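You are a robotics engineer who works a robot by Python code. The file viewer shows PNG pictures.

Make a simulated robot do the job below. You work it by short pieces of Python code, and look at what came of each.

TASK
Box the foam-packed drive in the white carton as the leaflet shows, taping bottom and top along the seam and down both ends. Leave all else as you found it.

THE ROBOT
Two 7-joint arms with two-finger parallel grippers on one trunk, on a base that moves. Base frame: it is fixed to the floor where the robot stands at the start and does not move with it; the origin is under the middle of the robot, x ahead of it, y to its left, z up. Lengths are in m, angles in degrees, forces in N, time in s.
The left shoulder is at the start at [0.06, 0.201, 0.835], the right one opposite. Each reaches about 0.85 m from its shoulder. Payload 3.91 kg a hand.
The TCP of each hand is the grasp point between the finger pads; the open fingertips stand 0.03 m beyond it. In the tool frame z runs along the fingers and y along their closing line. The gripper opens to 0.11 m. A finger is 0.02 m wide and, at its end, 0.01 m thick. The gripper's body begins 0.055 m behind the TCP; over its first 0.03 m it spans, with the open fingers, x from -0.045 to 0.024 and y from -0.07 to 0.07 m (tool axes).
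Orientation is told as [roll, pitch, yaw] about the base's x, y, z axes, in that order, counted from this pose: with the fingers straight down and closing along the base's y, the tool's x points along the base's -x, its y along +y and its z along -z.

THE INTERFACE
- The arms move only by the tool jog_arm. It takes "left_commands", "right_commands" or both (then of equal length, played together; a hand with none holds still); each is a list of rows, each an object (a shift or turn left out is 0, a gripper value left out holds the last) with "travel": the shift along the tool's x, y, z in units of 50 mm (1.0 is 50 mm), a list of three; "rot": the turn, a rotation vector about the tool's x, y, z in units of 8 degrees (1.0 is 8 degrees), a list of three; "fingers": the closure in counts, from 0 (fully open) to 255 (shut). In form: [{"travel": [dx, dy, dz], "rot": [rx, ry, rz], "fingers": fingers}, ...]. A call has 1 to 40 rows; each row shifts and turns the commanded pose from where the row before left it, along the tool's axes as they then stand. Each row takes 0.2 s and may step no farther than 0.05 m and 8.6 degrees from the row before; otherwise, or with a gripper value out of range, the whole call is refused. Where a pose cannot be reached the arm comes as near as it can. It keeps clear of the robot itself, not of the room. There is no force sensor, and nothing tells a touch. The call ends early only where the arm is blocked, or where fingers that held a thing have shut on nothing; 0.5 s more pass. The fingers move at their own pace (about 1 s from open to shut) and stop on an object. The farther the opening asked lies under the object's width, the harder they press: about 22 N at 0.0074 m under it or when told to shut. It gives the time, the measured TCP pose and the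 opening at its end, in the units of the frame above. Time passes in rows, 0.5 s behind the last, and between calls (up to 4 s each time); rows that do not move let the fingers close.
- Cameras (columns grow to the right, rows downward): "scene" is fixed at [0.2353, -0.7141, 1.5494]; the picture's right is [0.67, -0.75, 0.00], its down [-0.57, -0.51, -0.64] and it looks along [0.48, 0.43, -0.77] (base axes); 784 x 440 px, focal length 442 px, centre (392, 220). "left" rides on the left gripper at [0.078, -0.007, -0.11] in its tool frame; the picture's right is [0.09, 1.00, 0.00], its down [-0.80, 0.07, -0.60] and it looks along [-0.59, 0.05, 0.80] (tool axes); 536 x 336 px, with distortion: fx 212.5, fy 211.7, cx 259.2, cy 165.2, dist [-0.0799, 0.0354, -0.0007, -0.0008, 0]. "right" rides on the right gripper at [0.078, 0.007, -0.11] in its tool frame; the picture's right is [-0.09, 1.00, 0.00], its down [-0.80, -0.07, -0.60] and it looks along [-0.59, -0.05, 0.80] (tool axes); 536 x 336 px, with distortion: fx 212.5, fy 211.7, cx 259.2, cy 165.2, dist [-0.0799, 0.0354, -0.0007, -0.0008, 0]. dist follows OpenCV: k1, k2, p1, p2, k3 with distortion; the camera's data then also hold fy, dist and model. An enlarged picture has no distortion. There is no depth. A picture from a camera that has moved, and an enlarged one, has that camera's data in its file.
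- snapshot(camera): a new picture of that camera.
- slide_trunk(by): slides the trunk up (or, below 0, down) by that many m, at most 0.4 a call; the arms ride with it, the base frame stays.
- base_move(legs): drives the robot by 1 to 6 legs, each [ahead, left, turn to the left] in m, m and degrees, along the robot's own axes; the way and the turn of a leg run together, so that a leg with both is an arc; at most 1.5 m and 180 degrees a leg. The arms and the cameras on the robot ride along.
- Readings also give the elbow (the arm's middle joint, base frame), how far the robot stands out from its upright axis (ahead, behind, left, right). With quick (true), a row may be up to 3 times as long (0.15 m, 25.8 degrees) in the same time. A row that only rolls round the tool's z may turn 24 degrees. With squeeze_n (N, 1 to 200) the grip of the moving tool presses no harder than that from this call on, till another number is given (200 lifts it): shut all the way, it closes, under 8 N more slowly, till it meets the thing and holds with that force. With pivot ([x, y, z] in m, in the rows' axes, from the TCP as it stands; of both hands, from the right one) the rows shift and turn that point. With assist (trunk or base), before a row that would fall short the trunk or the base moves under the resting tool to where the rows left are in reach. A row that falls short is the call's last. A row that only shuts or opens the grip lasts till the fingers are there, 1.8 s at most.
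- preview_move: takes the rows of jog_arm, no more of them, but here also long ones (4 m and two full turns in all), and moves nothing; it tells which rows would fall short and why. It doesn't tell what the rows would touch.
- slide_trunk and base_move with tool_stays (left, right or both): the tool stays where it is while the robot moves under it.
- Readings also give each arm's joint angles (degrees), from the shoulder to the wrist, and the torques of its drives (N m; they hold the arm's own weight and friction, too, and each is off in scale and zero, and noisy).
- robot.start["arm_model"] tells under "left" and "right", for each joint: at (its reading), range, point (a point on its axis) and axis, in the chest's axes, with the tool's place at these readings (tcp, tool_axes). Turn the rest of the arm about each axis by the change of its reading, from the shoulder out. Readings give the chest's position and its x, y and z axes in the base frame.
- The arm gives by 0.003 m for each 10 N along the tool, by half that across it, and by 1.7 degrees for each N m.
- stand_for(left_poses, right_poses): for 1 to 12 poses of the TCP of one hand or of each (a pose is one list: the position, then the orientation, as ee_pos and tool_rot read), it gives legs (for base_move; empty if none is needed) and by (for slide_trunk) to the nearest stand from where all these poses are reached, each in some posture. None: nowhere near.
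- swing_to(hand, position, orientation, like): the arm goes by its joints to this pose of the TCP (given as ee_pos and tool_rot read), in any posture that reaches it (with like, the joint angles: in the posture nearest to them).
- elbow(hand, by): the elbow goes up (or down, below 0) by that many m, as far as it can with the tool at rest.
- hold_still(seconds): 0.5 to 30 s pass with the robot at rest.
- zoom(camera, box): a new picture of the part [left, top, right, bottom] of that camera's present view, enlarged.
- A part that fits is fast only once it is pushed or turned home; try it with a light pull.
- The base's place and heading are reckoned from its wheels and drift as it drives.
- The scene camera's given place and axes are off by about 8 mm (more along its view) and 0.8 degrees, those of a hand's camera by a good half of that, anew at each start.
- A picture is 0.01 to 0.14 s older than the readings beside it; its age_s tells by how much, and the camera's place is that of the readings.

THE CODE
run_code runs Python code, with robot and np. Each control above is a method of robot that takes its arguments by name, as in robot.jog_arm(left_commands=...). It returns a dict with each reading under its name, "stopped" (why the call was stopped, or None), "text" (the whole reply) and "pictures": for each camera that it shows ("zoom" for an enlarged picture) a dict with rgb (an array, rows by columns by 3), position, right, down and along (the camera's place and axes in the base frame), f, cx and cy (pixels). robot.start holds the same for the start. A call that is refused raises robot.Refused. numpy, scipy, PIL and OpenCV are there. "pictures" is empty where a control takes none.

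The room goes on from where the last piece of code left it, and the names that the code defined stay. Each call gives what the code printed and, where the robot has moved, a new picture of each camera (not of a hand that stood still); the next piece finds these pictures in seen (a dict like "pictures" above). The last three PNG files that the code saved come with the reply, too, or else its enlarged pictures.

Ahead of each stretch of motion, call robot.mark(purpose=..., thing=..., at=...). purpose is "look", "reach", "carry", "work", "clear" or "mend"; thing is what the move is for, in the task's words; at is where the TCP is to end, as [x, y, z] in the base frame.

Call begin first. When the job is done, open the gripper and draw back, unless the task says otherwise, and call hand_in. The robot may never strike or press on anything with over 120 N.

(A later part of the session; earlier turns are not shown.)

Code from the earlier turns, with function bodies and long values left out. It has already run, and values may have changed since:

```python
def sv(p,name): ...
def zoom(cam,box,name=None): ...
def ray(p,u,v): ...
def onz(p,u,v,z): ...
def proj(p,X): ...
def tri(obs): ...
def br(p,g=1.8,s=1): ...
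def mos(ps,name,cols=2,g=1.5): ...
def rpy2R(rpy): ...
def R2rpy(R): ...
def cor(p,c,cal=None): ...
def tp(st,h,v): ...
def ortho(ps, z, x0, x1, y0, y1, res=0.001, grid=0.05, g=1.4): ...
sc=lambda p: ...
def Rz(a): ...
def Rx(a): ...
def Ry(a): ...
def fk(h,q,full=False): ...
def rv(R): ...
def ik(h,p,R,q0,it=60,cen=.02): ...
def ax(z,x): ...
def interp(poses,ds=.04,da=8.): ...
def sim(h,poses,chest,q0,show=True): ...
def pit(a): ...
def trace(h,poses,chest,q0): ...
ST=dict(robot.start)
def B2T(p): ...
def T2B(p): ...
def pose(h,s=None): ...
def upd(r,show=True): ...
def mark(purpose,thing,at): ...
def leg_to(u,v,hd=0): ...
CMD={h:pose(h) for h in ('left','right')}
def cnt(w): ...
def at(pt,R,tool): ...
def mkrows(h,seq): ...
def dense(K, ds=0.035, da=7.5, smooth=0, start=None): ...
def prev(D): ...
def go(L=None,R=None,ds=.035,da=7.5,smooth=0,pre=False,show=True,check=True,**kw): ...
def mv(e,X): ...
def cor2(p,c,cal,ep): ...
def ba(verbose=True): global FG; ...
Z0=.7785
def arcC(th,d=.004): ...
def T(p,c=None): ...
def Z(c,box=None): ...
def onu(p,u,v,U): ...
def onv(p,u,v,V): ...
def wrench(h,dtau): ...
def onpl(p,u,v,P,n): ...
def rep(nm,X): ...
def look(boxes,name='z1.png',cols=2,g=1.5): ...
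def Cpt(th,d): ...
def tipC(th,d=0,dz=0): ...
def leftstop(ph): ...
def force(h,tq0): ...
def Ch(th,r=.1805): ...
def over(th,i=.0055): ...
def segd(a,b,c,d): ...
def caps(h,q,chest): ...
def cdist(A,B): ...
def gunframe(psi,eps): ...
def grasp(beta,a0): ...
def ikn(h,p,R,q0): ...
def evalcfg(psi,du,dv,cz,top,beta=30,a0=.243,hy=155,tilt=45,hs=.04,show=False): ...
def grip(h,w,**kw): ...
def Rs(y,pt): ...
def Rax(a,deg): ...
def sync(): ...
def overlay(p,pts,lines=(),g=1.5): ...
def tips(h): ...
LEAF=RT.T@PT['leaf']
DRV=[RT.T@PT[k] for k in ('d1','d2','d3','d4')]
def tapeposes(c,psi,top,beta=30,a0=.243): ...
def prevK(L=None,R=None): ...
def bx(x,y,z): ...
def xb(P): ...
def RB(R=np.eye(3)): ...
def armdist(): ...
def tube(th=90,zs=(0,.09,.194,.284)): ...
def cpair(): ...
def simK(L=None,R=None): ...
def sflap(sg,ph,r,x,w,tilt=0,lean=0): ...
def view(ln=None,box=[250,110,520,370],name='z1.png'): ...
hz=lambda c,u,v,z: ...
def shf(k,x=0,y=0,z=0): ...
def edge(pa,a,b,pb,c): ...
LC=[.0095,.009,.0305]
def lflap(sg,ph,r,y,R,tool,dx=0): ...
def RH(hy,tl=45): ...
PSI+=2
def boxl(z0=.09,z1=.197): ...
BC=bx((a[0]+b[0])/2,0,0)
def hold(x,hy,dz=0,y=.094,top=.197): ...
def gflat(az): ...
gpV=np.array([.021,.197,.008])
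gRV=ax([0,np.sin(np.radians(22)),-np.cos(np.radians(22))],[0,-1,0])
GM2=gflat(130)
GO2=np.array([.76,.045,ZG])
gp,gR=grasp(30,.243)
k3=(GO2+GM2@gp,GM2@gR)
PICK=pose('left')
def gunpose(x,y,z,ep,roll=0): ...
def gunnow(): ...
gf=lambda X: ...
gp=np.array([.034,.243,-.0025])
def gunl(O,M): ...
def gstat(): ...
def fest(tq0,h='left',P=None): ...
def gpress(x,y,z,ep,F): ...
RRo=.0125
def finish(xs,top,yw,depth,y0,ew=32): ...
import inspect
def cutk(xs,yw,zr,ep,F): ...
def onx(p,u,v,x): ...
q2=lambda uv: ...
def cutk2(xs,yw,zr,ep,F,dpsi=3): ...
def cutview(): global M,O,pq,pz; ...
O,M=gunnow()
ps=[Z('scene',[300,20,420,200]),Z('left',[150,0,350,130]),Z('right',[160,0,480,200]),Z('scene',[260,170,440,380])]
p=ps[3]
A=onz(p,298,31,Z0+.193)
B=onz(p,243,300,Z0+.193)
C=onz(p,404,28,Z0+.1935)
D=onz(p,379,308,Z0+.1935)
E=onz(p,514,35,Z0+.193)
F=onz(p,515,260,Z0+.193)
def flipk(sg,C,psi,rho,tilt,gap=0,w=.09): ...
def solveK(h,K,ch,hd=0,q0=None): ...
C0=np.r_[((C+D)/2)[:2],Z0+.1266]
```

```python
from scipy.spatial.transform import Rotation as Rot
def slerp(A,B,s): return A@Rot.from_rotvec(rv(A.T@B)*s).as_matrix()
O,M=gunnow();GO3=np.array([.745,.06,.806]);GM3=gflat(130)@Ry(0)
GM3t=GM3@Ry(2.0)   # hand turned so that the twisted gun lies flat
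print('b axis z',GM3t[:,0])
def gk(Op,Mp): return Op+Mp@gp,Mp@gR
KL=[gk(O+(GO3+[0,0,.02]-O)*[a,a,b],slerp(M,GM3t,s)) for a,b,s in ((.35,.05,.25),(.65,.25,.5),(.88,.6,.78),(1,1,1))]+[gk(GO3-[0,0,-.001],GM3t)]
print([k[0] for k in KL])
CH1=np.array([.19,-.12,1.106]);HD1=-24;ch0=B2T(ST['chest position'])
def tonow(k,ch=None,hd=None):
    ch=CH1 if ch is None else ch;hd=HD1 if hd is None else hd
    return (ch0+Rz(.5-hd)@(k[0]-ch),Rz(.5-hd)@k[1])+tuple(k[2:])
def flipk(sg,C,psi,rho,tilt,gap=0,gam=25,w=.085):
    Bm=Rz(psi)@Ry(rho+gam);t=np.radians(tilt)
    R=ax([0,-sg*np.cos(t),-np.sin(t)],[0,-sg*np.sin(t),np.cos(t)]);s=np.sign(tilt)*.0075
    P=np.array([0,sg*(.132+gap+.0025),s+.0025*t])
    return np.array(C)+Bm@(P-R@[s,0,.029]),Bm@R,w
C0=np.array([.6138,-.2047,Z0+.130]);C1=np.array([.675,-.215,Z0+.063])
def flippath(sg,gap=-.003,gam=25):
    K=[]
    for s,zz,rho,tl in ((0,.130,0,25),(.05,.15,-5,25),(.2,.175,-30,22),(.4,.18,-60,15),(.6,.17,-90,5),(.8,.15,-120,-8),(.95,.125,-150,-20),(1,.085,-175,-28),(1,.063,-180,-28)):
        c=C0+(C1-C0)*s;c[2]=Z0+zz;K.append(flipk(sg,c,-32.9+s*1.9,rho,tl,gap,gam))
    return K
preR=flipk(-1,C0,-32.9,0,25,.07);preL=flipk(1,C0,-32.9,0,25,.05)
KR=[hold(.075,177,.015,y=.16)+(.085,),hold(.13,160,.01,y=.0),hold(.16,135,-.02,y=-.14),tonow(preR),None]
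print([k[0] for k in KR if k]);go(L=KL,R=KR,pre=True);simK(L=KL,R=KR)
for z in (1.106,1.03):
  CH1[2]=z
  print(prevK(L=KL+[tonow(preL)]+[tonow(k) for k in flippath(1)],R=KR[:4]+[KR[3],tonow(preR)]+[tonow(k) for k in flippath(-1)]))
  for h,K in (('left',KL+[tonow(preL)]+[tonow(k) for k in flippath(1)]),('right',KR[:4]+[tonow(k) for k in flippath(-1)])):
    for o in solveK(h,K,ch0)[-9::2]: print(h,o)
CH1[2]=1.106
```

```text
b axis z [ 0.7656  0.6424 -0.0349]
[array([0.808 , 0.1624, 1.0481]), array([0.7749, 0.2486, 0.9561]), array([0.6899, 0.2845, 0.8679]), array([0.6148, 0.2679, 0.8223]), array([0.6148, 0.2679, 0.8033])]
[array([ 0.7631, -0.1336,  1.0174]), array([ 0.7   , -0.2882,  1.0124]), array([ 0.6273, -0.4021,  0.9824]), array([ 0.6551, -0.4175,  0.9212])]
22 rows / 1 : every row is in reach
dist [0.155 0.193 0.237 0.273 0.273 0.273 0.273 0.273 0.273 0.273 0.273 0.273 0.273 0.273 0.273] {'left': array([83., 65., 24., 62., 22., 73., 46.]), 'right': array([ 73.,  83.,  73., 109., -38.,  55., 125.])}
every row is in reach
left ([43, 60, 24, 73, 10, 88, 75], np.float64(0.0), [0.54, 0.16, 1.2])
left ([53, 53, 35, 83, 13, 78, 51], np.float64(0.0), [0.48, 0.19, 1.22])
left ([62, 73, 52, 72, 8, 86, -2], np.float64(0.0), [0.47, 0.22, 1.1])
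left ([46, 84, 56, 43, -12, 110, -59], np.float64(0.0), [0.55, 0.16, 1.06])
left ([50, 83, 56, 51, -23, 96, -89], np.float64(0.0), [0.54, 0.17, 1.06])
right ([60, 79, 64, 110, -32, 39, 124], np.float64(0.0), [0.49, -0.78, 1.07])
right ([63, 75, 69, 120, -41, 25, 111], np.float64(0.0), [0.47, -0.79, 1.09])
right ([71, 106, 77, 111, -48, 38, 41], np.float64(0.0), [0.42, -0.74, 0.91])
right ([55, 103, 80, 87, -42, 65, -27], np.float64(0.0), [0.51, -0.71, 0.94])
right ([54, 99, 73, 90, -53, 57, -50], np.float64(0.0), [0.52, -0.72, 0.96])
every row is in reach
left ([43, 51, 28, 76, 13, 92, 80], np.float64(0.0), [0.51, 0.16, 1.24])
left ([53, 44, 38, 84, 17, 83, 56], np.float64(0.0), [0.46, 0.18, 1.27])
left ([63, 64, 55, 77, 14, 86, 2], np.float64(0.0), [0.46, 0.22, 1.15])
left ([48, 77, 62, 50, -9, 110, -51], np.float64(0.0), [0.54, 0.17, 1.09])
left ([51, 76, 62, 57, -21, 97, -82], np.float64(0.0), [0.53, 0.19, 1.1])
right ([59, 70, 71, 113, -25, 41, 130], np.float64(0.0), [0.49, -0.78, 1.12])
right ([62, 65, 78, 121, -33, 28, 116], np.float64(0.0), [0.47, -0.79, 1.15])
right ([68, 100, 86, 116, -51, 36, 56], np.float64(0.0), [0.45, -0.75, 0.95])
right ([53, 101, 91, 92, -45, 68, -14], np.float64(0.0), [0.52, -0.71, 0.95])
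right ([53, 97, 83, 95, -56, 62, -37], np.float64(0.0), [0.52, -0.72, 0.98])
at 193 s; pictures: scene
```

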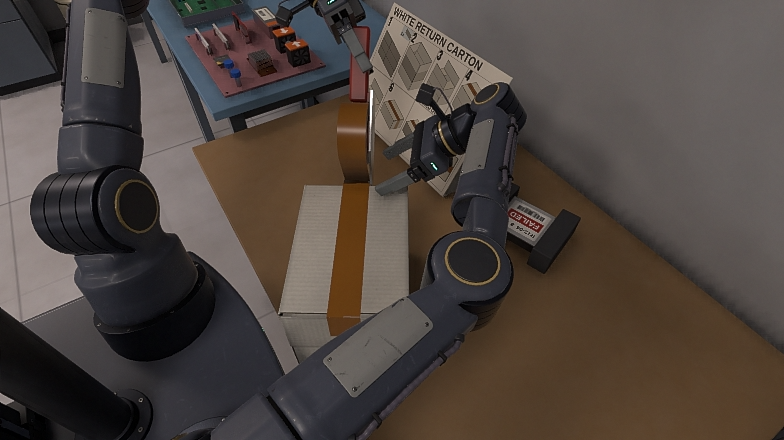

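```python
for CH1,HD1 in ((ch0.copy(),.5),(np.array([.22,-.2,1.106]),-12),(np.array([.2,-.15,1.106]),-20),(np.array([.21,-.11,1.106]),-24)):
    KR=[hold(.075,177,.015,y=.16)+(.085,),hold(.13,160,.01,y=.0),hold(.16,135,-.02,y=-.16),tonow(preR)]
    print(CH1,HD1,prevK(L=KL+[tonow(preL)]+[tonow(k) for k in flippath(1,gam=10)],R=KR[:4]+[KR[3],tonow(preR)]+[tonow(k) for k in flippath(-1,gam=10)])[:300])
    for h,K in (('left',KL+[tonow(preL)]+[tonow(k) for k in flippath(1,gam=10)]),('right',KR[:4]+[tonow(k) for k in flippath(-1,gam=10)])):
        for o in solveK(h,K,ch0)[-9::2]: print('  ',h,o)
```

```text
[ 0.2626 -0.2839  1.106 ] 0.5 left hand would fall short: row 12, 13, 14 (row 12: joint 6 at its end (1 is at the shoulder); short by 0.006 m and 8.0 degrees; another posture of the arm reaches the last pose; with assist the robot looks for a place from which the rows are in reach)
right hand would fall short: row 4, 5, 6, 7, 8,
   left ([35, 63, 27, 71, 0, 94, 59], np.float64(0.0), [0.57, 0.13, 1.19])
   left ([45, 60, 38, 77, 4, 88, 36], np.float64(0.0), [0.53, 0.17, 1.2])
   left ([48, 81, 54, 61, 0, 103, -14], np.float64(0.0), [0.54, 0.17, 1.07])
   left ([27, 81, 29, 40, 0, 115, -89], np.float64(10.7), [0.62, 0.08, 1.1])
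   left ([33, 79, 33, 51, -9, 97, -118], np.float64(0.0), [0.6, 0.11, 1.11])
   right ([57, 64, 29, 152, -42, -34, 117], np.float64(5.9), [0.49, -0.77, 1.16])
   right ([44, 60, 25, 152, -38, -60, 92], np.float64(77.3), [0.53, -0.73, 1.19])
   right ([41, 69, 7, 145, -77, -71, 52], np.float64(0.0), [0.56, -0.72, 1.15])
   right ([28, 54, 2, 133, -91, -54, 26], np.float64(0.0), [0.56, -0.67, 1.25])
   right ([24, 60, 0, 135, -67, -49, -21], np.float64(0.0), [0.59, -0.65, 1.22])
[ 0.22  -0.2    1.106] -12 every row is in reach
   left ([41, 60, 28, 76, 5, 86, 61], np.float64(0.0), [0.54, 0.16, 1.2])
   left ([52, 56, 39, 83, 8, 80, 37], np.float64(0.0), [0.5, 0.19, 1.21])
   left ([56, 78, 55, 67, 2, 93, -14], np.float64(0.0), [0.51, 0.2, 1.08])
   left ([41, 84, 56, 45, -16, 110, -75], np.float64(0.0), [0.57, 0.14, 1.06])
   left ([48, 83, 57, 56, -27, 93, -103], np.float64(0.0), [0.55, 0.16, 1.06])
   right ([69, 69, 54, 135, -47, 7, 126], np.float64(0.0), [0.43, -0.8, 1.12])
   right ([61, 55, 48, 143, -53, -18, 113], np.float64(0.0), [0.45, -0.78, 1.21])
   right ([60, 68, 36, 130, -103, -36, 88], np.float64(0.0), [0.48, -0.78, 1.13])
   right ([43, 60, 28, 113, -133, -40, 69], np.float64(0.0), [0.54, -0.73, 1.2])
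   right ([46, 65, 32, 117, -129, -18, 33], np.float64(0.0), [0.54, -0.74, 1.17])
[ 0.2   -0.15   1.106] -20 every row is in reach
   left ([46, 58, 28, 78, 8, 82, 61], np.float64(0.0), [0.52, 0.17, 1.21])
   left ([56, 54, 39, 86, 12, 75, 36], np.float64(0.0), [0.47, 0.2, 1.22])
   left ([62, 76, 56, 71, 5, 88, -15], np.float64(0.0), [0.48, 0.22, 1.08])
   left ([48, 83, 60, 49, -17, 106, -72], np.float64(0.0), [0.55, 0.17, 1.06])
   left ([54, 83, 62, 59, -28, 89, -100], np.float64(0.0), [0.52, 0.19, 1.05])
   right ([65, 75, 62, 123, -42, 24, 122], np.float64(0.0), [0.46, -0.79, 1.09])
   right ([66, 69, 63, 131, -54, 7, 110], np.float64(0.0), [0.45, -0.8, 1.12])
   right ([78, 108, 75, 118, -54, 33, 29], np.float64(0.0), [0.39, -0.75, 0.9])
   right ([62, 101, 79, 100, -50, 55, -32], np.float64(0.0), [0.48, -0.74, 0.94])
   right ([62, 97, 70, 105, -65, 43, -50], np.float64(0.0), [0.48, -0.75, 0.97])
[ 0.21  -0.11   1.106] -24 every row is in reach
   left ([48, 55, 28, 85, 11, 76, 61], np.float64(0.0), [0.51, 0.18, 1.22])
   left ([59, 52, 40, 92, 14, 69, 36], np.float64(0.0), [0.46, 0.2, 1.23])
   left ([66, 75, 56, 78, 6, 81, -16], np.float64(0.0), [0.46, 0.23, 1.09])
   left ([53, 82, 63, 58, -18, 99, -69], np.float64(0.0), [0.52, 0.19, 1.06])
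   left ([59, 83, 64, 67, -30, 83, -95], np.float64(0.0), [0.49, 0.2, 1.05])
   right ([66, 77, 65, 118, -40, 33, 117], np.float64(0.0), [0.45, -0.79, 1.07])
   right ([70, 75, 70, 126, -50, 21, 103], np.float64(0.0), [0.43, -0.8, 1.08])
   right ([76, 107, 78, 113, -48, 40, 24], np.float64(0.0), [0.4, -0.75, 0.91])
   right ([60, 101, 81, 94, -47, 62, -36], np.float64(0.0), [0.49, -0.73, 0.95])
   right ([61, 98, 72, 100, -61, 50, -56], np.float64(0.0), [0.48, -0.74, 0.96])
at 193 s; pictures: scene
```

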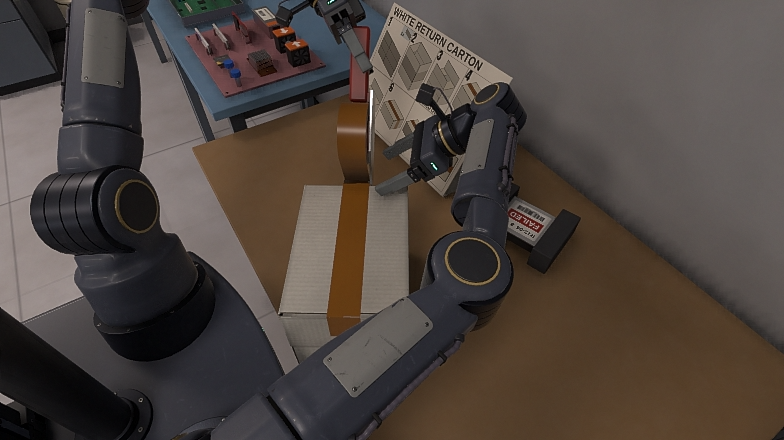

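```python
CH1=np.array([.21,-.09,1.106]);HD1=-27
BCo,PSIo=BC.copy(),PSI
def handpts(k,w=.085):
    P=[[x,y,z] for x in (-.01,.01) for y in (-w/2-.012,w/2+.012) for z in (.032,-.02)]+[[x,y,z] for x in (-.045,.024) for y in (-.07,.07) for z in (-.055,-.085)]+[[x,y,z] for x in (.06,.105) for y in (-.025,.025) for z in (-.095,-.14)]+[[.045*np.cos(t),.045*np.sin(t),z] for t in np.arange(8)*np.pi/4 for z in (-.15,-.24)]
    return k[0]+np.array(P)@k[1].T
def boxd(P,C,psi,h=(.093,.132,.097),rho=0):
    q=np.abs((P-C)@(Rz(psi)@Ry(rho)))-h;return (np.linalg.norm(np.maximum(q,0),axis=1)+np.minimum(q.max(1),0)).min()
th=HD1-.5;cen=np.linalg.solve((np.eye(3)-Rz(th))[:2,:2],(CH1-Rz(th)@ch0)[:2]);cen=np.r_[cen,0];print(cen)
Cb=np.array([.6138,-.2047,Z0+.0965])
preR=flipk(-1,C0,-32.9,0,25,.05,5);preL=flipk(1,C0,-32.9,0,25,.05,5)
for k in (preR,preL):
    k0=tonow(k);print(k0[0],[round(boxd(handpts((cen+Rz(th*s)@(k0[0]-cen),Rz(th*s)@k0[1])),Cb,-32.9),3) for s in np.linspace(0,1,8)])
KR=[hold(.075,177,.015,y=.16)+(.085,),hold(.125,162,.012,y=.03),hold(.165,145,-.015,y=-.075),(tonow(preR)[0]+[.025,.0,.012],tonow(preR)[1]),tonow(preR)]
D=dense({'left':KL,'right':KR},.04,7.5,1)
print([round(boxd(handpts(k),Cb,-32.9),3) for k in D['right']])
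def gunpts(k):
    M=k[1]@gR.T;O=k[0]-M@gp;return np.array([a for a,b in gunl(O,M)]+[O+M@[.034,.3,c] for c in (-.018,.018)])
print([round(boxd(gunpts(k),Cb,-32.9),3) for k in D['left']]);print([round(gunpts(k)[:,2].min()-Z0,3) for k in D['left']]);print(max(gunpts(k)[:,0].max() for k in D['left']),[handpts(k)[handpts(k)[:,1].argmax()].round(2) for k in D['left'][6::3]])
```

```text
[ 0.6324 -0.0794  0.    ]
[ 0.6548 -0.4123  0.9225] [np.float64(0.016), np.float64(0.024), np.float64(0.032), np.float64(0.038), np.float64(0.029), np.float64(0.031), np.float64(0.041), np.float64(0.049)]
[0.6951 0.0138 0.9225] [np.float64(0.041), np.float64(0.043), np.float64(0.045), np.float64(0.046), np.float64(0.047), np.float64(0.048), np.float64(0.049), np.float64(0.049)]
[np.float64(-0.007), np.float64(-0.001), np.float64(0.005), np.float64(0.011), np.float64(0.015), np.float64(0.017), np.float64(0.016), np.float64(0.015), np.float64(0.015), np.float64(0.013), np.float64(0.01), np.float64(0.005), np.float64(0.001), np.float64(-0.004), np.float64(-0.007), np.float64(-0.005), np.float64(-0.006), np.float64(-0.006), np.float64(-0.001), np.float64(0.005), np.float64(0.007), np.float64(0.016)]
[np.float64(0.025), np.float64(0.03), np.float64(0.037), np.float64(0.045), np.float64(0.054), np.float64(0.059), np.float64(0.064), np.float64(0.072), np.float64(0.081), np.float64(0.09), np.float64(0.094), np.float64(0.097), np.float64(0.102), np.float64(0.108), np.float64(0.117), np.float64(0.124), np.float64(0.129), np.float64(0.133), np.float64(0.138), np.float64(0.144), np.float64(0.148), np.float64(0.149)]
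[np.float64(0.127), np.float64(0.123), np.float64(0.121), np.float64(0.119), np.float64(0.117), np.float64(0.113), np.float64(0.109), np.float64(0.104), np.float64(0.099), np.float64(0.093), np.float64(0.089), np.float64(0.084), np.float64(0.079), np.float64(0.073), np.float64(0.065), np.float64(0.058), np.float64(0.052), np.float64(0.047), np.float64(0.04), np.float64(0.031), np.float64(0.019), np.float64(0.001)]
0.8386093984219369 [array([0.76, 0.42, 1.09]), array([0.73, 0.47, 1.04]), array([0.66, 0.49, 0.99]), array([0.61, 0.49, 0.96]), array([0.54, 0.48, 0.93]), array([0.5 , 0.46, 0.89])]
at 193 s; pictures: none, as the robot has not moved
```

```python
preR=flipk(-1,C0,-32.9,0,25,.06,5);kk=tonow(preR)
KR=[hold(.085,175,.022,y=.15)+(.085,),hold(.15,162,.016,y=.02),hold(.19,147,-.012,y=-.08),(kk[0]+[.045,.005,.014],Rz(12)@kk[1]),kk]
D=dense({'left':KL,'right':KR},.04,7.5,1);print(np.round([boxd(handpts(k),Cb,-32.9) for k in D['right']],3))
assert min([boxd(handpts(k),Cb,-32.9) for k in D['right']][3:])>.012
mark('carry','tape gun',KL[-1][0]);go(L=KL,R=KR,ds=[.04,.04,.04,.035,.008],smooth=1)
O,M=gunnow();ps=[Z('scene',[200,90,380,240]),Z('left'),Z('right'),Z('left',[150,0,350,130])];mos([overlay(p,[],gunl(O,M)) for p in ps],'z1.png')
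```

```text
[-0.006  0.002  0.009  0.017  0.022  0.023  0.022  0.021  0.02   0.02   0.019  0.017  0.017  0.016  0.014  0.013  0.015  0.018  0.023  0.027  0.027  0.021
  0.025]
left [0.6135 0.266  0.8061] z [ 0.562 -0.68  -0.471] x [ 0.315 -0.35   0.882] w 0.0218 q [83. 66. 25. 61. 22. 74. 45.] tq [-2.11, -14.46, 0.78, -2.9, -0.33, -0.71, 0.19]
right [ 0.6557 -0.4227  0.9205] z [ 0.044  0.904 -0.426] x [0.121 0.418 0.9  ] w 0.085 q [ 76.  83.  75. 113. -45.  50. 112.] tq [-3.48, -10.72, 5.58, 1.32, 0.9, -0.2, -0.03]
t 199.8 chest [ 0.2606 -0.2861  1.105 ]
left err mm [-1.3 -1.9  2.8] deg [-0.85 -1.97  0.16]
right err mm [ 1.8 -0.5 -2. ] deg [-0.27  0.26  0.2 ]
at 200 s; pictures: scene, right, left, z1.png
```

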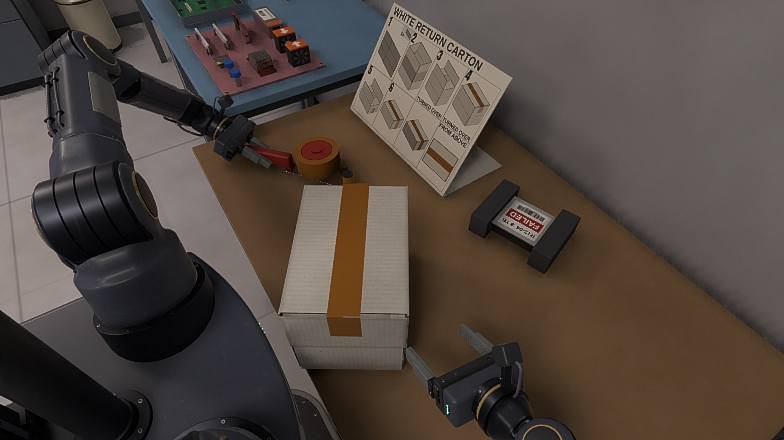

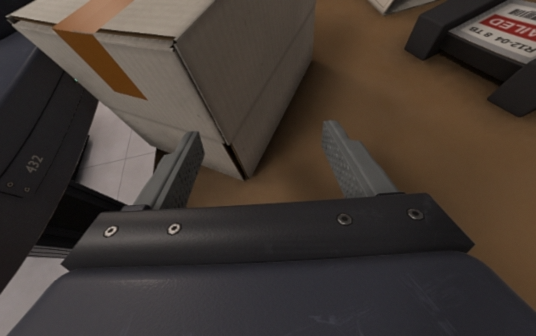

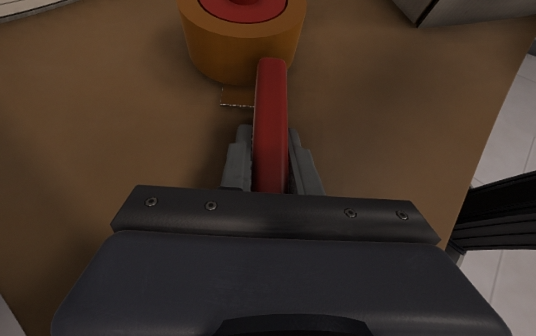

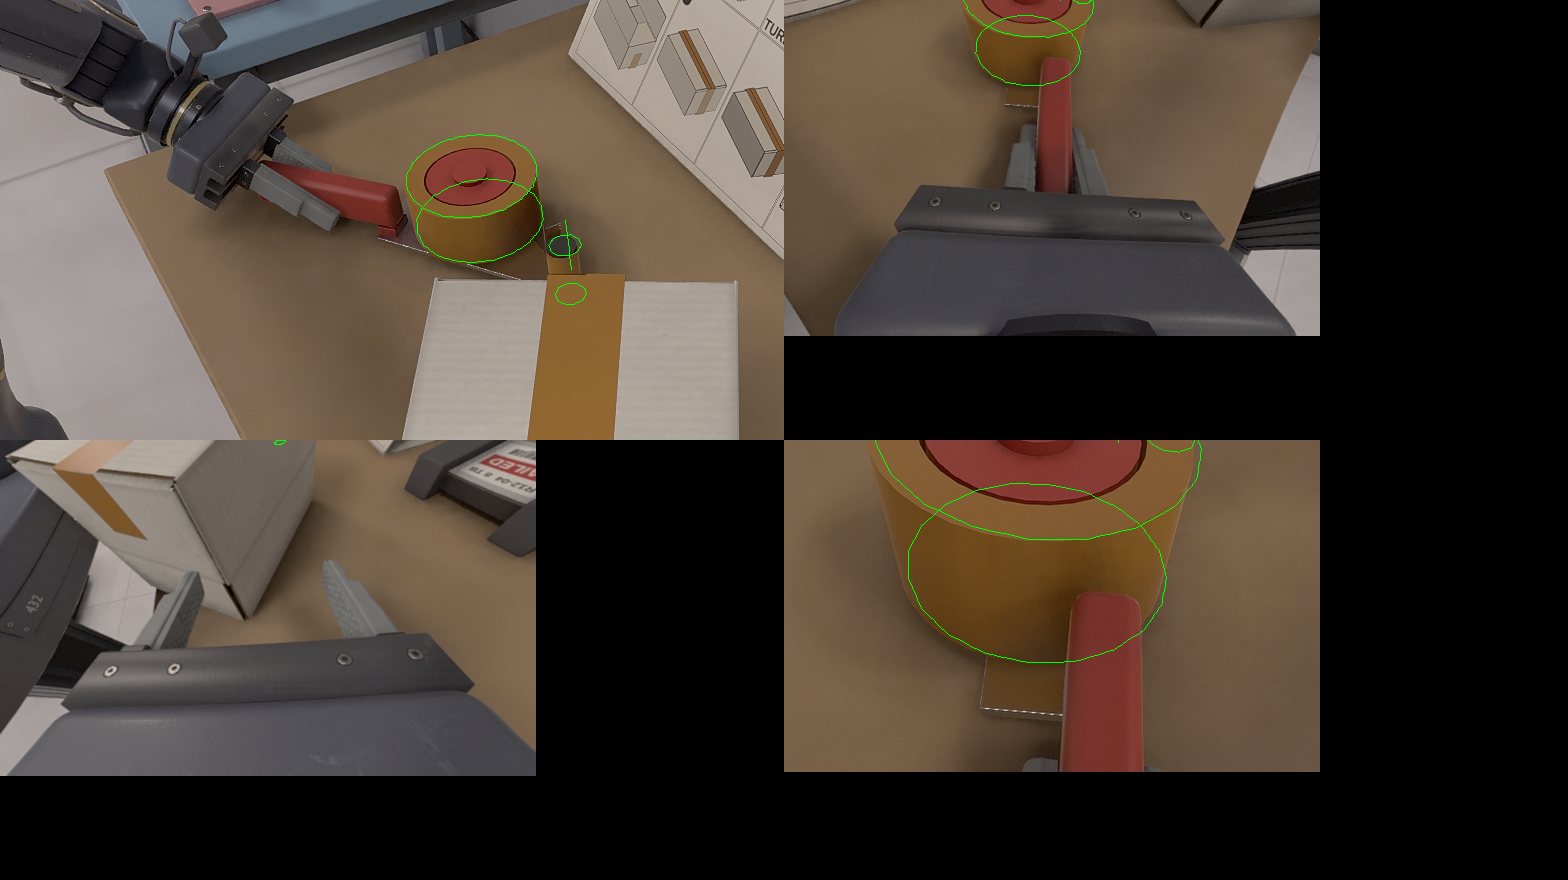

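```python
PUT=pose('left');k=CMD['left'];kk=tonow(preL)
KL2=[(k[0]+[0,0,.002],k[1],.055),(k[0]+[0,0,.003],k[1],.055),(k[0]+[0,0,.004],k[1],.055),(k[0]+[0,0,.006],k[1],.055),(k[0]+[0,0,.06],k[1],.085),(k[0]+[.02,-.05,.105],slerp(k[1],kk[1],.25),.085),kk]
mark('clear','tape gun',KL2[4][0]);go(L=KL2[:5],ds=.03,show=False)
mark('reach','white carton',preL[0]);go(L=KL2[5:],ds=.04,smooth=1)
Zpre=Z('scene');print(leg_to(CH1[0],CH1[1],HD1))
ps=look([('scene',[200,90,480,400]),('left',None),('right',None)])
```

```text
left err mm [ 1.1 -0.8 -2.4] deg [-0.29 -0.07  0.03]
left [0.695  0.0143 0.9196] z [-0.122 -0.9   -0.419] x [ 0.044 -0.427  0.903] w 0.085 q [54. 56. 31. 80.  8. 80. 56.] tq [-4.03, -15.59, 4.49, -3.9, 0.93, 0.79, -0.26]
right [ 0.6539 -0.4218  0.9214] z [ 0.044  0.904 -0.426] x [0.121 0.418 0.9  ] w 0.085 q [ 76.  83.  75. 114. -45.  50. 112.] tq [-3.14, -10.69, 5.62, 1.4, 0.85, -0.25, -0.03]
t 204.2 chest [ 0.262  -0.2842  1.1034]
left err mm [-0.2  0.6 -2.9] deg [-0.09  0.29  0.13]
[-0.09578264064841525, 0.18203830730966378, -27.55]
at 204 s; pictures: scene, left, z1.png
```

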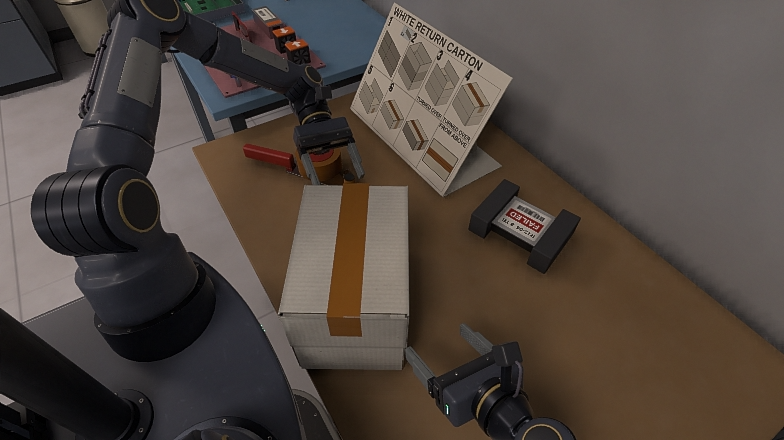

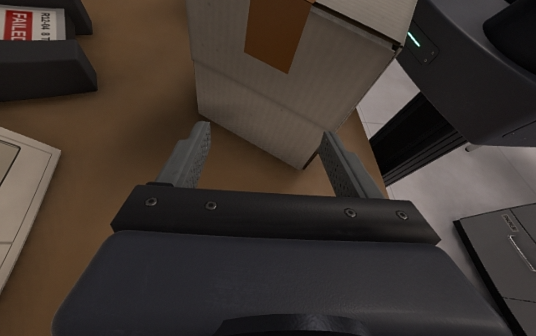

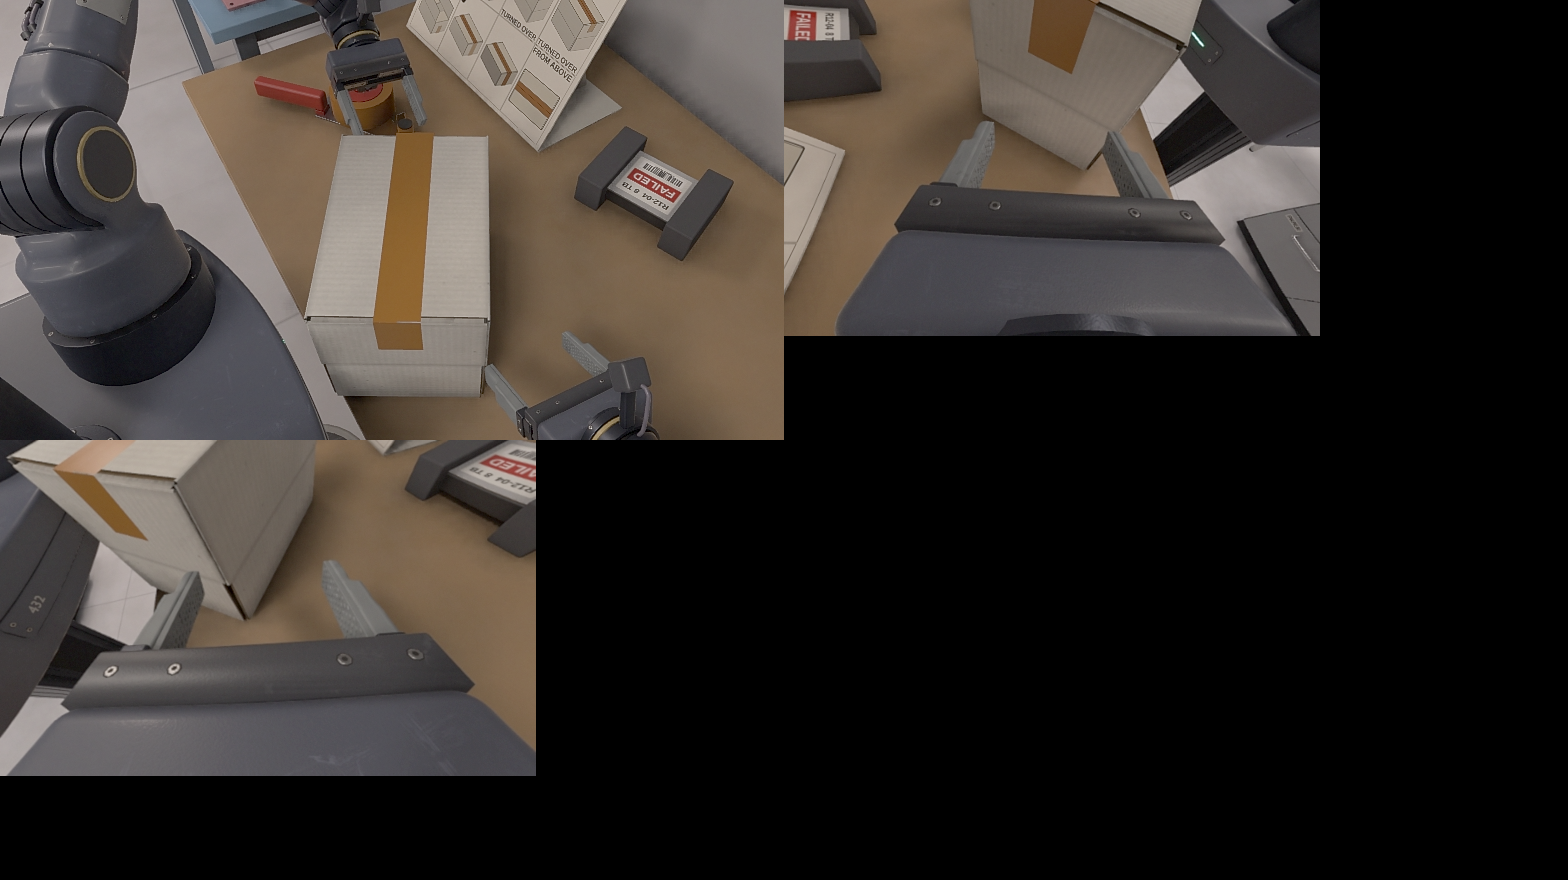

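```python
for z in (0,.15,.3,.5): print(z,onz(ps[1],455,222,z),onz(ps[1],535,205,z),onz(ps[1],525,335,z),onz(Zpre,62,68,z),onz(Zpre,0,95,z))
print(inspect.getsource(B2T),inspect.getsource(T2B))
```

```text
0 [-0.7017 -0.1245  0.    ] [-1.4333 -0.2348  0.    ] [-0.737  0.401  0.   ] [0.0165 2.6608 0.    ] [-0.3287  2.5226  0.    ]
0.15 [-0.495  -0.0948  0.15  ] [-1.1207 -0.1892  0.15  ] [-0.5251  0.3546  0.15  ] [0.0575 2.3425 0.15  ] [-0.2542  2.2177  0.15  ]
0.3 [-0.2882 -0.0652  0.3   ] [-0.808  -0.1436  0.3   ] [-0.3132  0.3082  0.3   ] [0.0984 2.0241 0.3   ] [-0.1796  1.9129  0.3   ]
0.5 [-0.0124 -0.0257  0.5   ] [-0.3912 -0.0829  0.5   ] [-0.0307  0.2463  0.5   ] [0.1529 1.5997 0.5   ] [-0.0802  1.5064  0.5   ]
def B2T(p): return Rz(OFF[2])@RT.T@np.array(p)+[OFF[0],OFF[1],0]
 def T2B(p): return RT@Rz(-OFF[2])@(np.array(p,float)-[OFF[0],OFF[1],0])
at 204 s; pictures: none, as the robot has not moved
```

```python
r=robot.base_move(legs=[leg_to(CH1[0],CH1[1],HD1)]);upd(r);sync();print(ST['robot x, y, heading'])
BC=np.array([.6138,-.2047,Z0]);PSI=-32.9
def outl(z0,z1,hx=.0925,hy=.132):
    c=[(-hx,-hy),(hx,-hy),(hx,hy),(-hx,hy)];return [(bx(*c[i],z),bx(*c[(i+1)%4],z)) for i in range(4) for z in (z0,z1)]+[(bx(*p,z0),bx(*p,z1)) for p in c]
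ps=[Z('scene',[240,130,480,430]),Z('left'),Z('right')];mos([overlay(p,tips('left')+tips('right')+DRV+[LEAF],outl(.094,.19)) for p in ps],'z1.png')
print([xb(t) for t in tips('left')+tips('right')])
```

```text
left [ 0.7348 -0.022   0.9195] z [-0.522 -0.743 -0.418] x [-0.16  -0.396  0.904] w 0.085 q [55. 56. 31. 80.  9. 80. 56.] tq [-4.23, -16.49, 4.19, -2.9, 0.85, 0.64, -0.28]
right [ 0.4981 -0.3896  0.9207] z [ 0.457  0.781 -0.427] x [0.296 0.319 0.9  ] w 0.085 q [ 76.  83.  75. 114. -45.  50. 112.] tq [-3.12, -10.4, 6.07, 1.78, 0.77, -0.37, -0.05]
t 206.2 chest [ 0.2131 -0.0899  1.1049]
[0.1801, -0.1467, -43.1]
[array([0.0438, 0.1947, 0.1154]), array([-0.0428,  0.1944,  0.123 ]), array([0.0454, 0.1867, 0.1326]), array([-0.0413,  0.1865,  0.1402]), array([-0.042 , -0.1939,  0.1239]), array([ 0.0446, -0.1935,  0.1165]), array([-0.0406, -0.1857,  0.141 ]), array([ 0.0461, -0.1853,  0.1336])]
at 206 s; pictures: scene, right, left, z1.png
```

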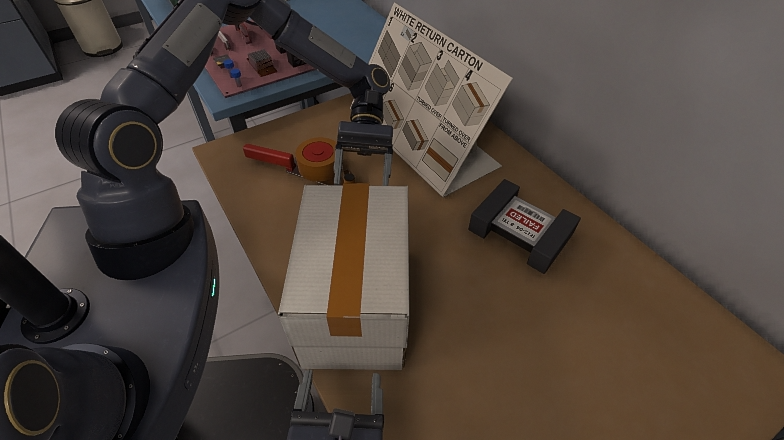

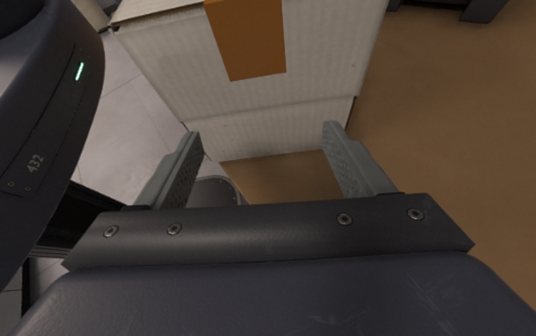

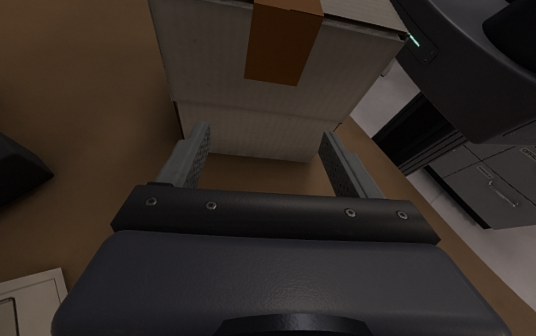

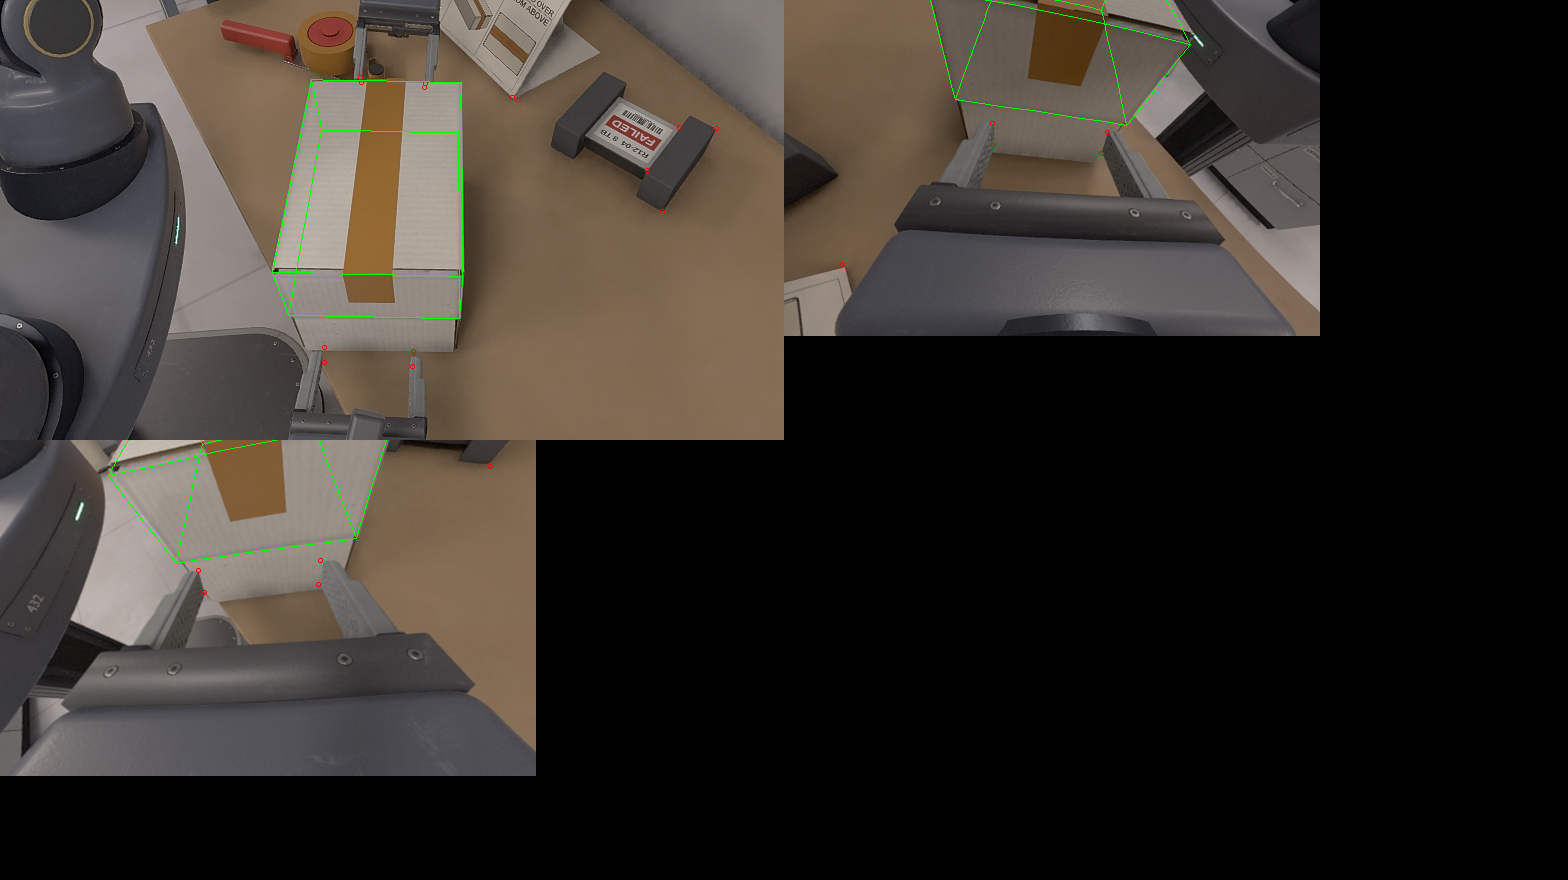

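```python
C0=np.array([.6138,-.2047,Z0+.130]);GAM=4
tL0=np.array(ST['left_joint torques']);tR0=np.array(ST['right_joint torques'])
KL=[flipk(1,C0,PSI,0,25,g,GAM) for g in (.006,-.006)];KR=[flipk(-1,C0,PSI,0,25,g,GAM) for g in (.006,-.006)]
C1=np.array([.685,-.225,Z0+.063]);PS1=-32
def flippath(sg,gap=-.006,n=27):
    K=[flipk(sg,C0+[0,0,z],PSI,0,25,gap,GAM) for z in (.008,.022)];B=[]
    for i in range(1,n+1):
        s=i/n;rho=-180*(s-.12*np.sin(2*np.pi*s)/(2*np.pi))
        zz=np.interp(-rho,[0,10,30,55,90,130,160,180],[.155,.17,.183,.183,.172,.15,.125,.09]);tl=np.interp(-rho,[0,30,90,150,180],[25,23,5,-20,-28])
        c=C0+(C1-C0)*np.sin(s*np.pi/2);c[2]=Z0+zz;K.append(flipk(sg,c,PSI+s*(PS1-PSI),rho,tl,gap,GAM))
        B.append(zz+min((Ry(rho)@[x,0,z])[2] for x in (-.095,.095) for z in (-.13,.064)))
    return K+[flipk(sg,C1+[0,0,.011],PS1,-180,-28,gap,GAM)],B
FL,B=flippath(1);FR,_=flippath(-1);print(np.round(B,3))
print(prevK(L=KL+FL,R=KR+FR))
print('lowest',min(handpts(k)[:,2].min() for k in FL+FR)-Z0,'max u',max(handpts(k)[:,0].max() for k in FL),handpts(FL[-1])[16:].round(3))
mark('reach','white carton',KL[-1][0]);go(L=KL,R=KR,ds=[.03,.006])
print(fest(tL0,'left',bx(0,.132,.137)),fest(tR0,'right',bx(0,-.132,.137)))
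ps=[Z('scene',[160,130,480,430]),Z('left'),Z('right')];mos([overlay(p,tips('left')+tips('right'),outl(.094,.19)) for p in ps],'z1.png')
```

```text
[0.025 0.024 0.022 0.022 0.023 0.022 0.023 0.027 0.032 0.038 0.046 0.057 0.07  0.071 0.06  0.051 0.044 0.039 0.036 0.033 0.031 0.03  0.031 0.031 0.029 0.027
 0.026]
every row is in reach
lowest 0.03993960178766798 max u 0.9639447736492988 [[ 0.807  0.017  0.862]
 [ 0.829  0.05   0.883]
 [ 0.849 -0.01   0.858]
 [ 0.872  0.023  0.879]
 [ 0.816  0.036  0.822]
 [ 0.838  0.069  0.843]
 [ 0.858  0.01   0.818]
 [ 0.881  0.043  0.84 ]
 [ 0.853  0.037  0.899]
 [ 0.897  0.103  0.941]
 [ 0.877  0.015  0.908]
 [ 0.922  0.081  0.95 ]
 [ 0.882 -0.006  0.935]
 [ 0.926  0.06   0.977]
 [ 0.864 -0.013  0.964]
 [ 0.909  0.053  1.006]
 [ 0.835 -0.002  0.978]
 [ 0.88   0.064  1.02 ]
 [ 0.811  0.021  0.969]
 [ 0.855  0.087  1.011]
 [ 0.806  0.042  0.942]
 [ 0.85   0.107  0.984]
 [ 0.823  0.048  0.913]
 [ 0.868  0.114  0.955]]
left [ 0.7062 -0.0681  0.9227] z [-0.508 -0.748 -0.427] x [-0.179 -0.393  0.902] w 0.0855 q [52. 54. 32. 89. 11. 70. 56.] tq [-9.83, -11.74, 7.23, 2.37, 1.83, 1.8, -0.14]
right [ 0.5259 -0.3425  0.925 ] z [ 0.461  0.782 -0.42 ] x [0.28  0.321 0.905] w 0.0853 q [ 69.  83.  71. 117. -49.  40. 118.] tq [-8.11, -8.02, 5.83, 3.16, 1.33, -1.56, 0.04]
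t 207.3 chest [ 0.2129 -0.0902  1.1047]
left err mm [5.8 4.5 0.2] deg [ 0.17 -0.36  0.48]
right err mm [-3.  -4.7  2.5] deg [0.13 0.   0.44]
[-9.8179 13.623   0.9871] [  5.441  -13.34     2.3337]
at 207 s; pictures: scene, right, left, z1.png
```

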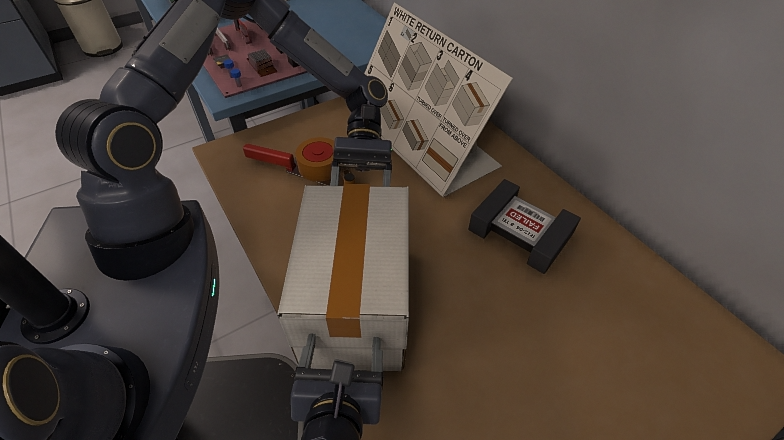

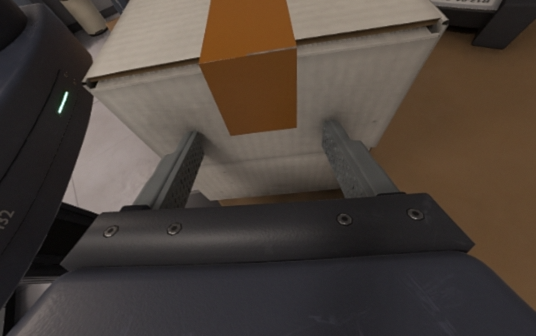

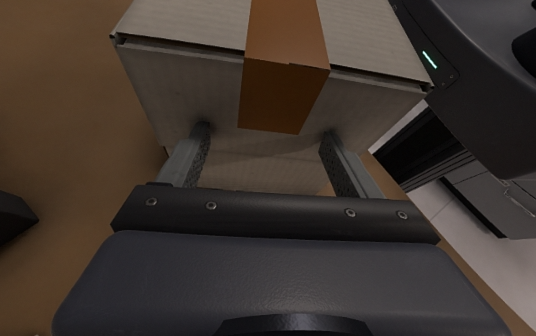

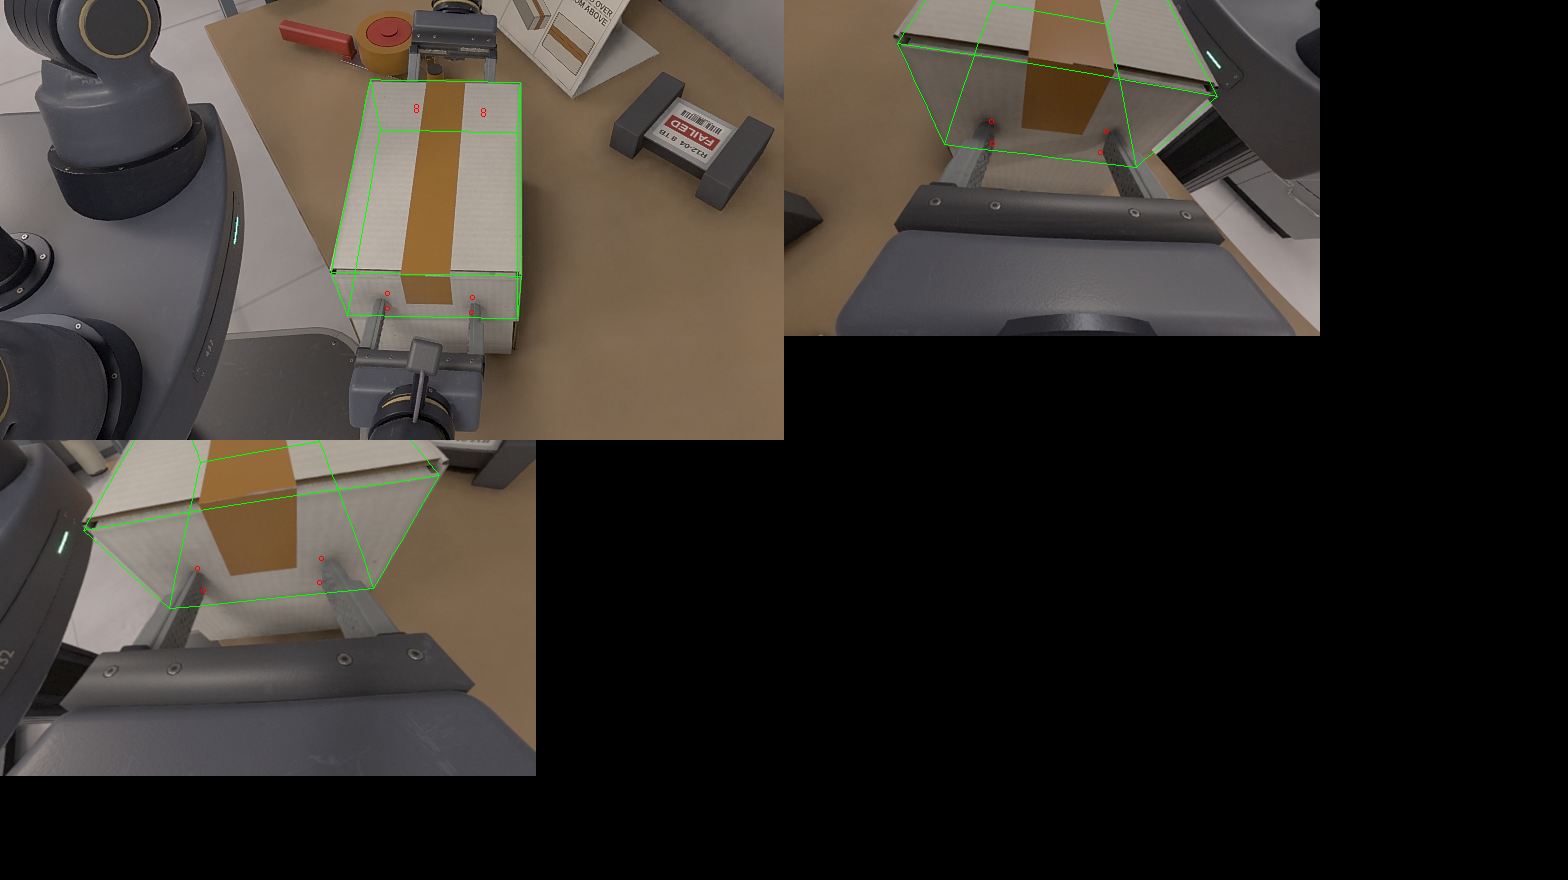

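```python
X,e=tri([(ps[0],236,231),(ps[1],430,59),(ps[2],63,103)]);ch=B2T(ST['chest position']);print('LED',Rz(26.85)@(X-ch),e)
Zs=Z('scene');print([ (Rz(26.85)@(onz(Zs,*uv,X[2]+.025)-ch)).round(3) for uv in ((190,210),(205,240),(211,280),(205,330),(185,385),(160,435))])
TR=onv(Zs,514,78,LEAF[1]);FLf=onz(Zs,351,107,LEAF[2]);print(TR,FLf,onv(Zs,392,3,FLf[1]))
nL=np.cross(TR-LEAF,FLf-LEAF);nL/=np.linalg.norm(nL);nL*=-np.sign(nL[0]);print(nL)
leafd=lambda P:((P-LEAF)@nL)[(P[:,1]>LEAF[1]-.02)].min() if (P[:,1]>LEAF[1]-.02).any() else 1
print(np.round([leafd(handpts(k)) for k in FL],3))
```

```text
LED [ 0.1763  0.0584 -0.2065] [0.0006329126091176197, 0.0004151418565420734, 0.0008732768873924775]
[array([ 0.114,  0.215, -0.181]), array([ 0.154,  0.141, -0.181]), array([ 0.179,  0.057, -0.181]), array([ 0.186, -0.033, -0.181]), array([ 0.173, -0.114, -0.181]), array([ 0.155, -0.177, -0.181])]
[ 1.0669 -0.0648  1.0494] [0.9052 0.356  0.7833] [1.0398 0.356  1.0448]
[-0.8771 -0.0343  0.479 ]
[0.155 0.162 0.171 0.178 0.181 0.184 0.188 0.183 0.173 0.162 0.15  0.137 0.124 0.112 0.099 0.083 0.068 0.057 0.049 0.045 0.04  0.039 0.041 0.047 0.054 0.063
 0.068 0.07  0.067 0.059]
at 207 s; pictures: none, as the robot has not moved
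```

```python
C1=np.array([.70,-.21,Z0+.063]);PS1=-30
FL,B=flippath(1);FR,_=flippath(-1);print(min(leafd(handpts(k)) for k in FL),prevK(L=FL,R=FR))
mark('carry','white carton',FL[-1][0]);go(L=FL[:12],R=FR[:12],da=8.5)
def sq(): 
    a=np.mean(tips('left'),0);b=np.mean(tips('right'),0);d=(a-b)/np.linalg.norm(a-b)
    print('tip distance',np.linalg.norm(a-b),'give mm',[round(1e3*(pose(h)[0]-CMD[h][0])@d,1) for h in CMD])
sq()
```

```text
0.03259675127951243 every row is in reach
left [ 0.7424 -0.0641  0.9615] z [-0.34  -0.935 -0.101] x [-0.838  0.252  0.485] w 0.0852 q [69. 67. 54. 86. 11. 71.  1.] tq [-8.59, -11.76, 6.16, 4.51, 0.52, 1.26, -0.15]
right [ 0.5688 -0.3439  0.9637] z [ 0.674  0.729 -0.122] x [-0.6    0.636  0.485] w 0.0852 q [ 74. 106.  82. 116. -63.  38.  62.] tq [-8.26, -5.63, 3.78, 5.98, 1.22, -1.27, -0.06]
t 210.1 chest [ 0.2132 -0.0886  1.1058]
left err mm [ 2.9  5.6 -0.7] deg [-0.52  0.13  0.75]
right err mm [-3.6 -4.9  1.5] deg [-0.49  0.48  0.18]
tip distance 0.26791462953327916 give mm [np.float64(6.3), np.float64(-6.1)]
at 210 s; pictures: scene, right, left
```

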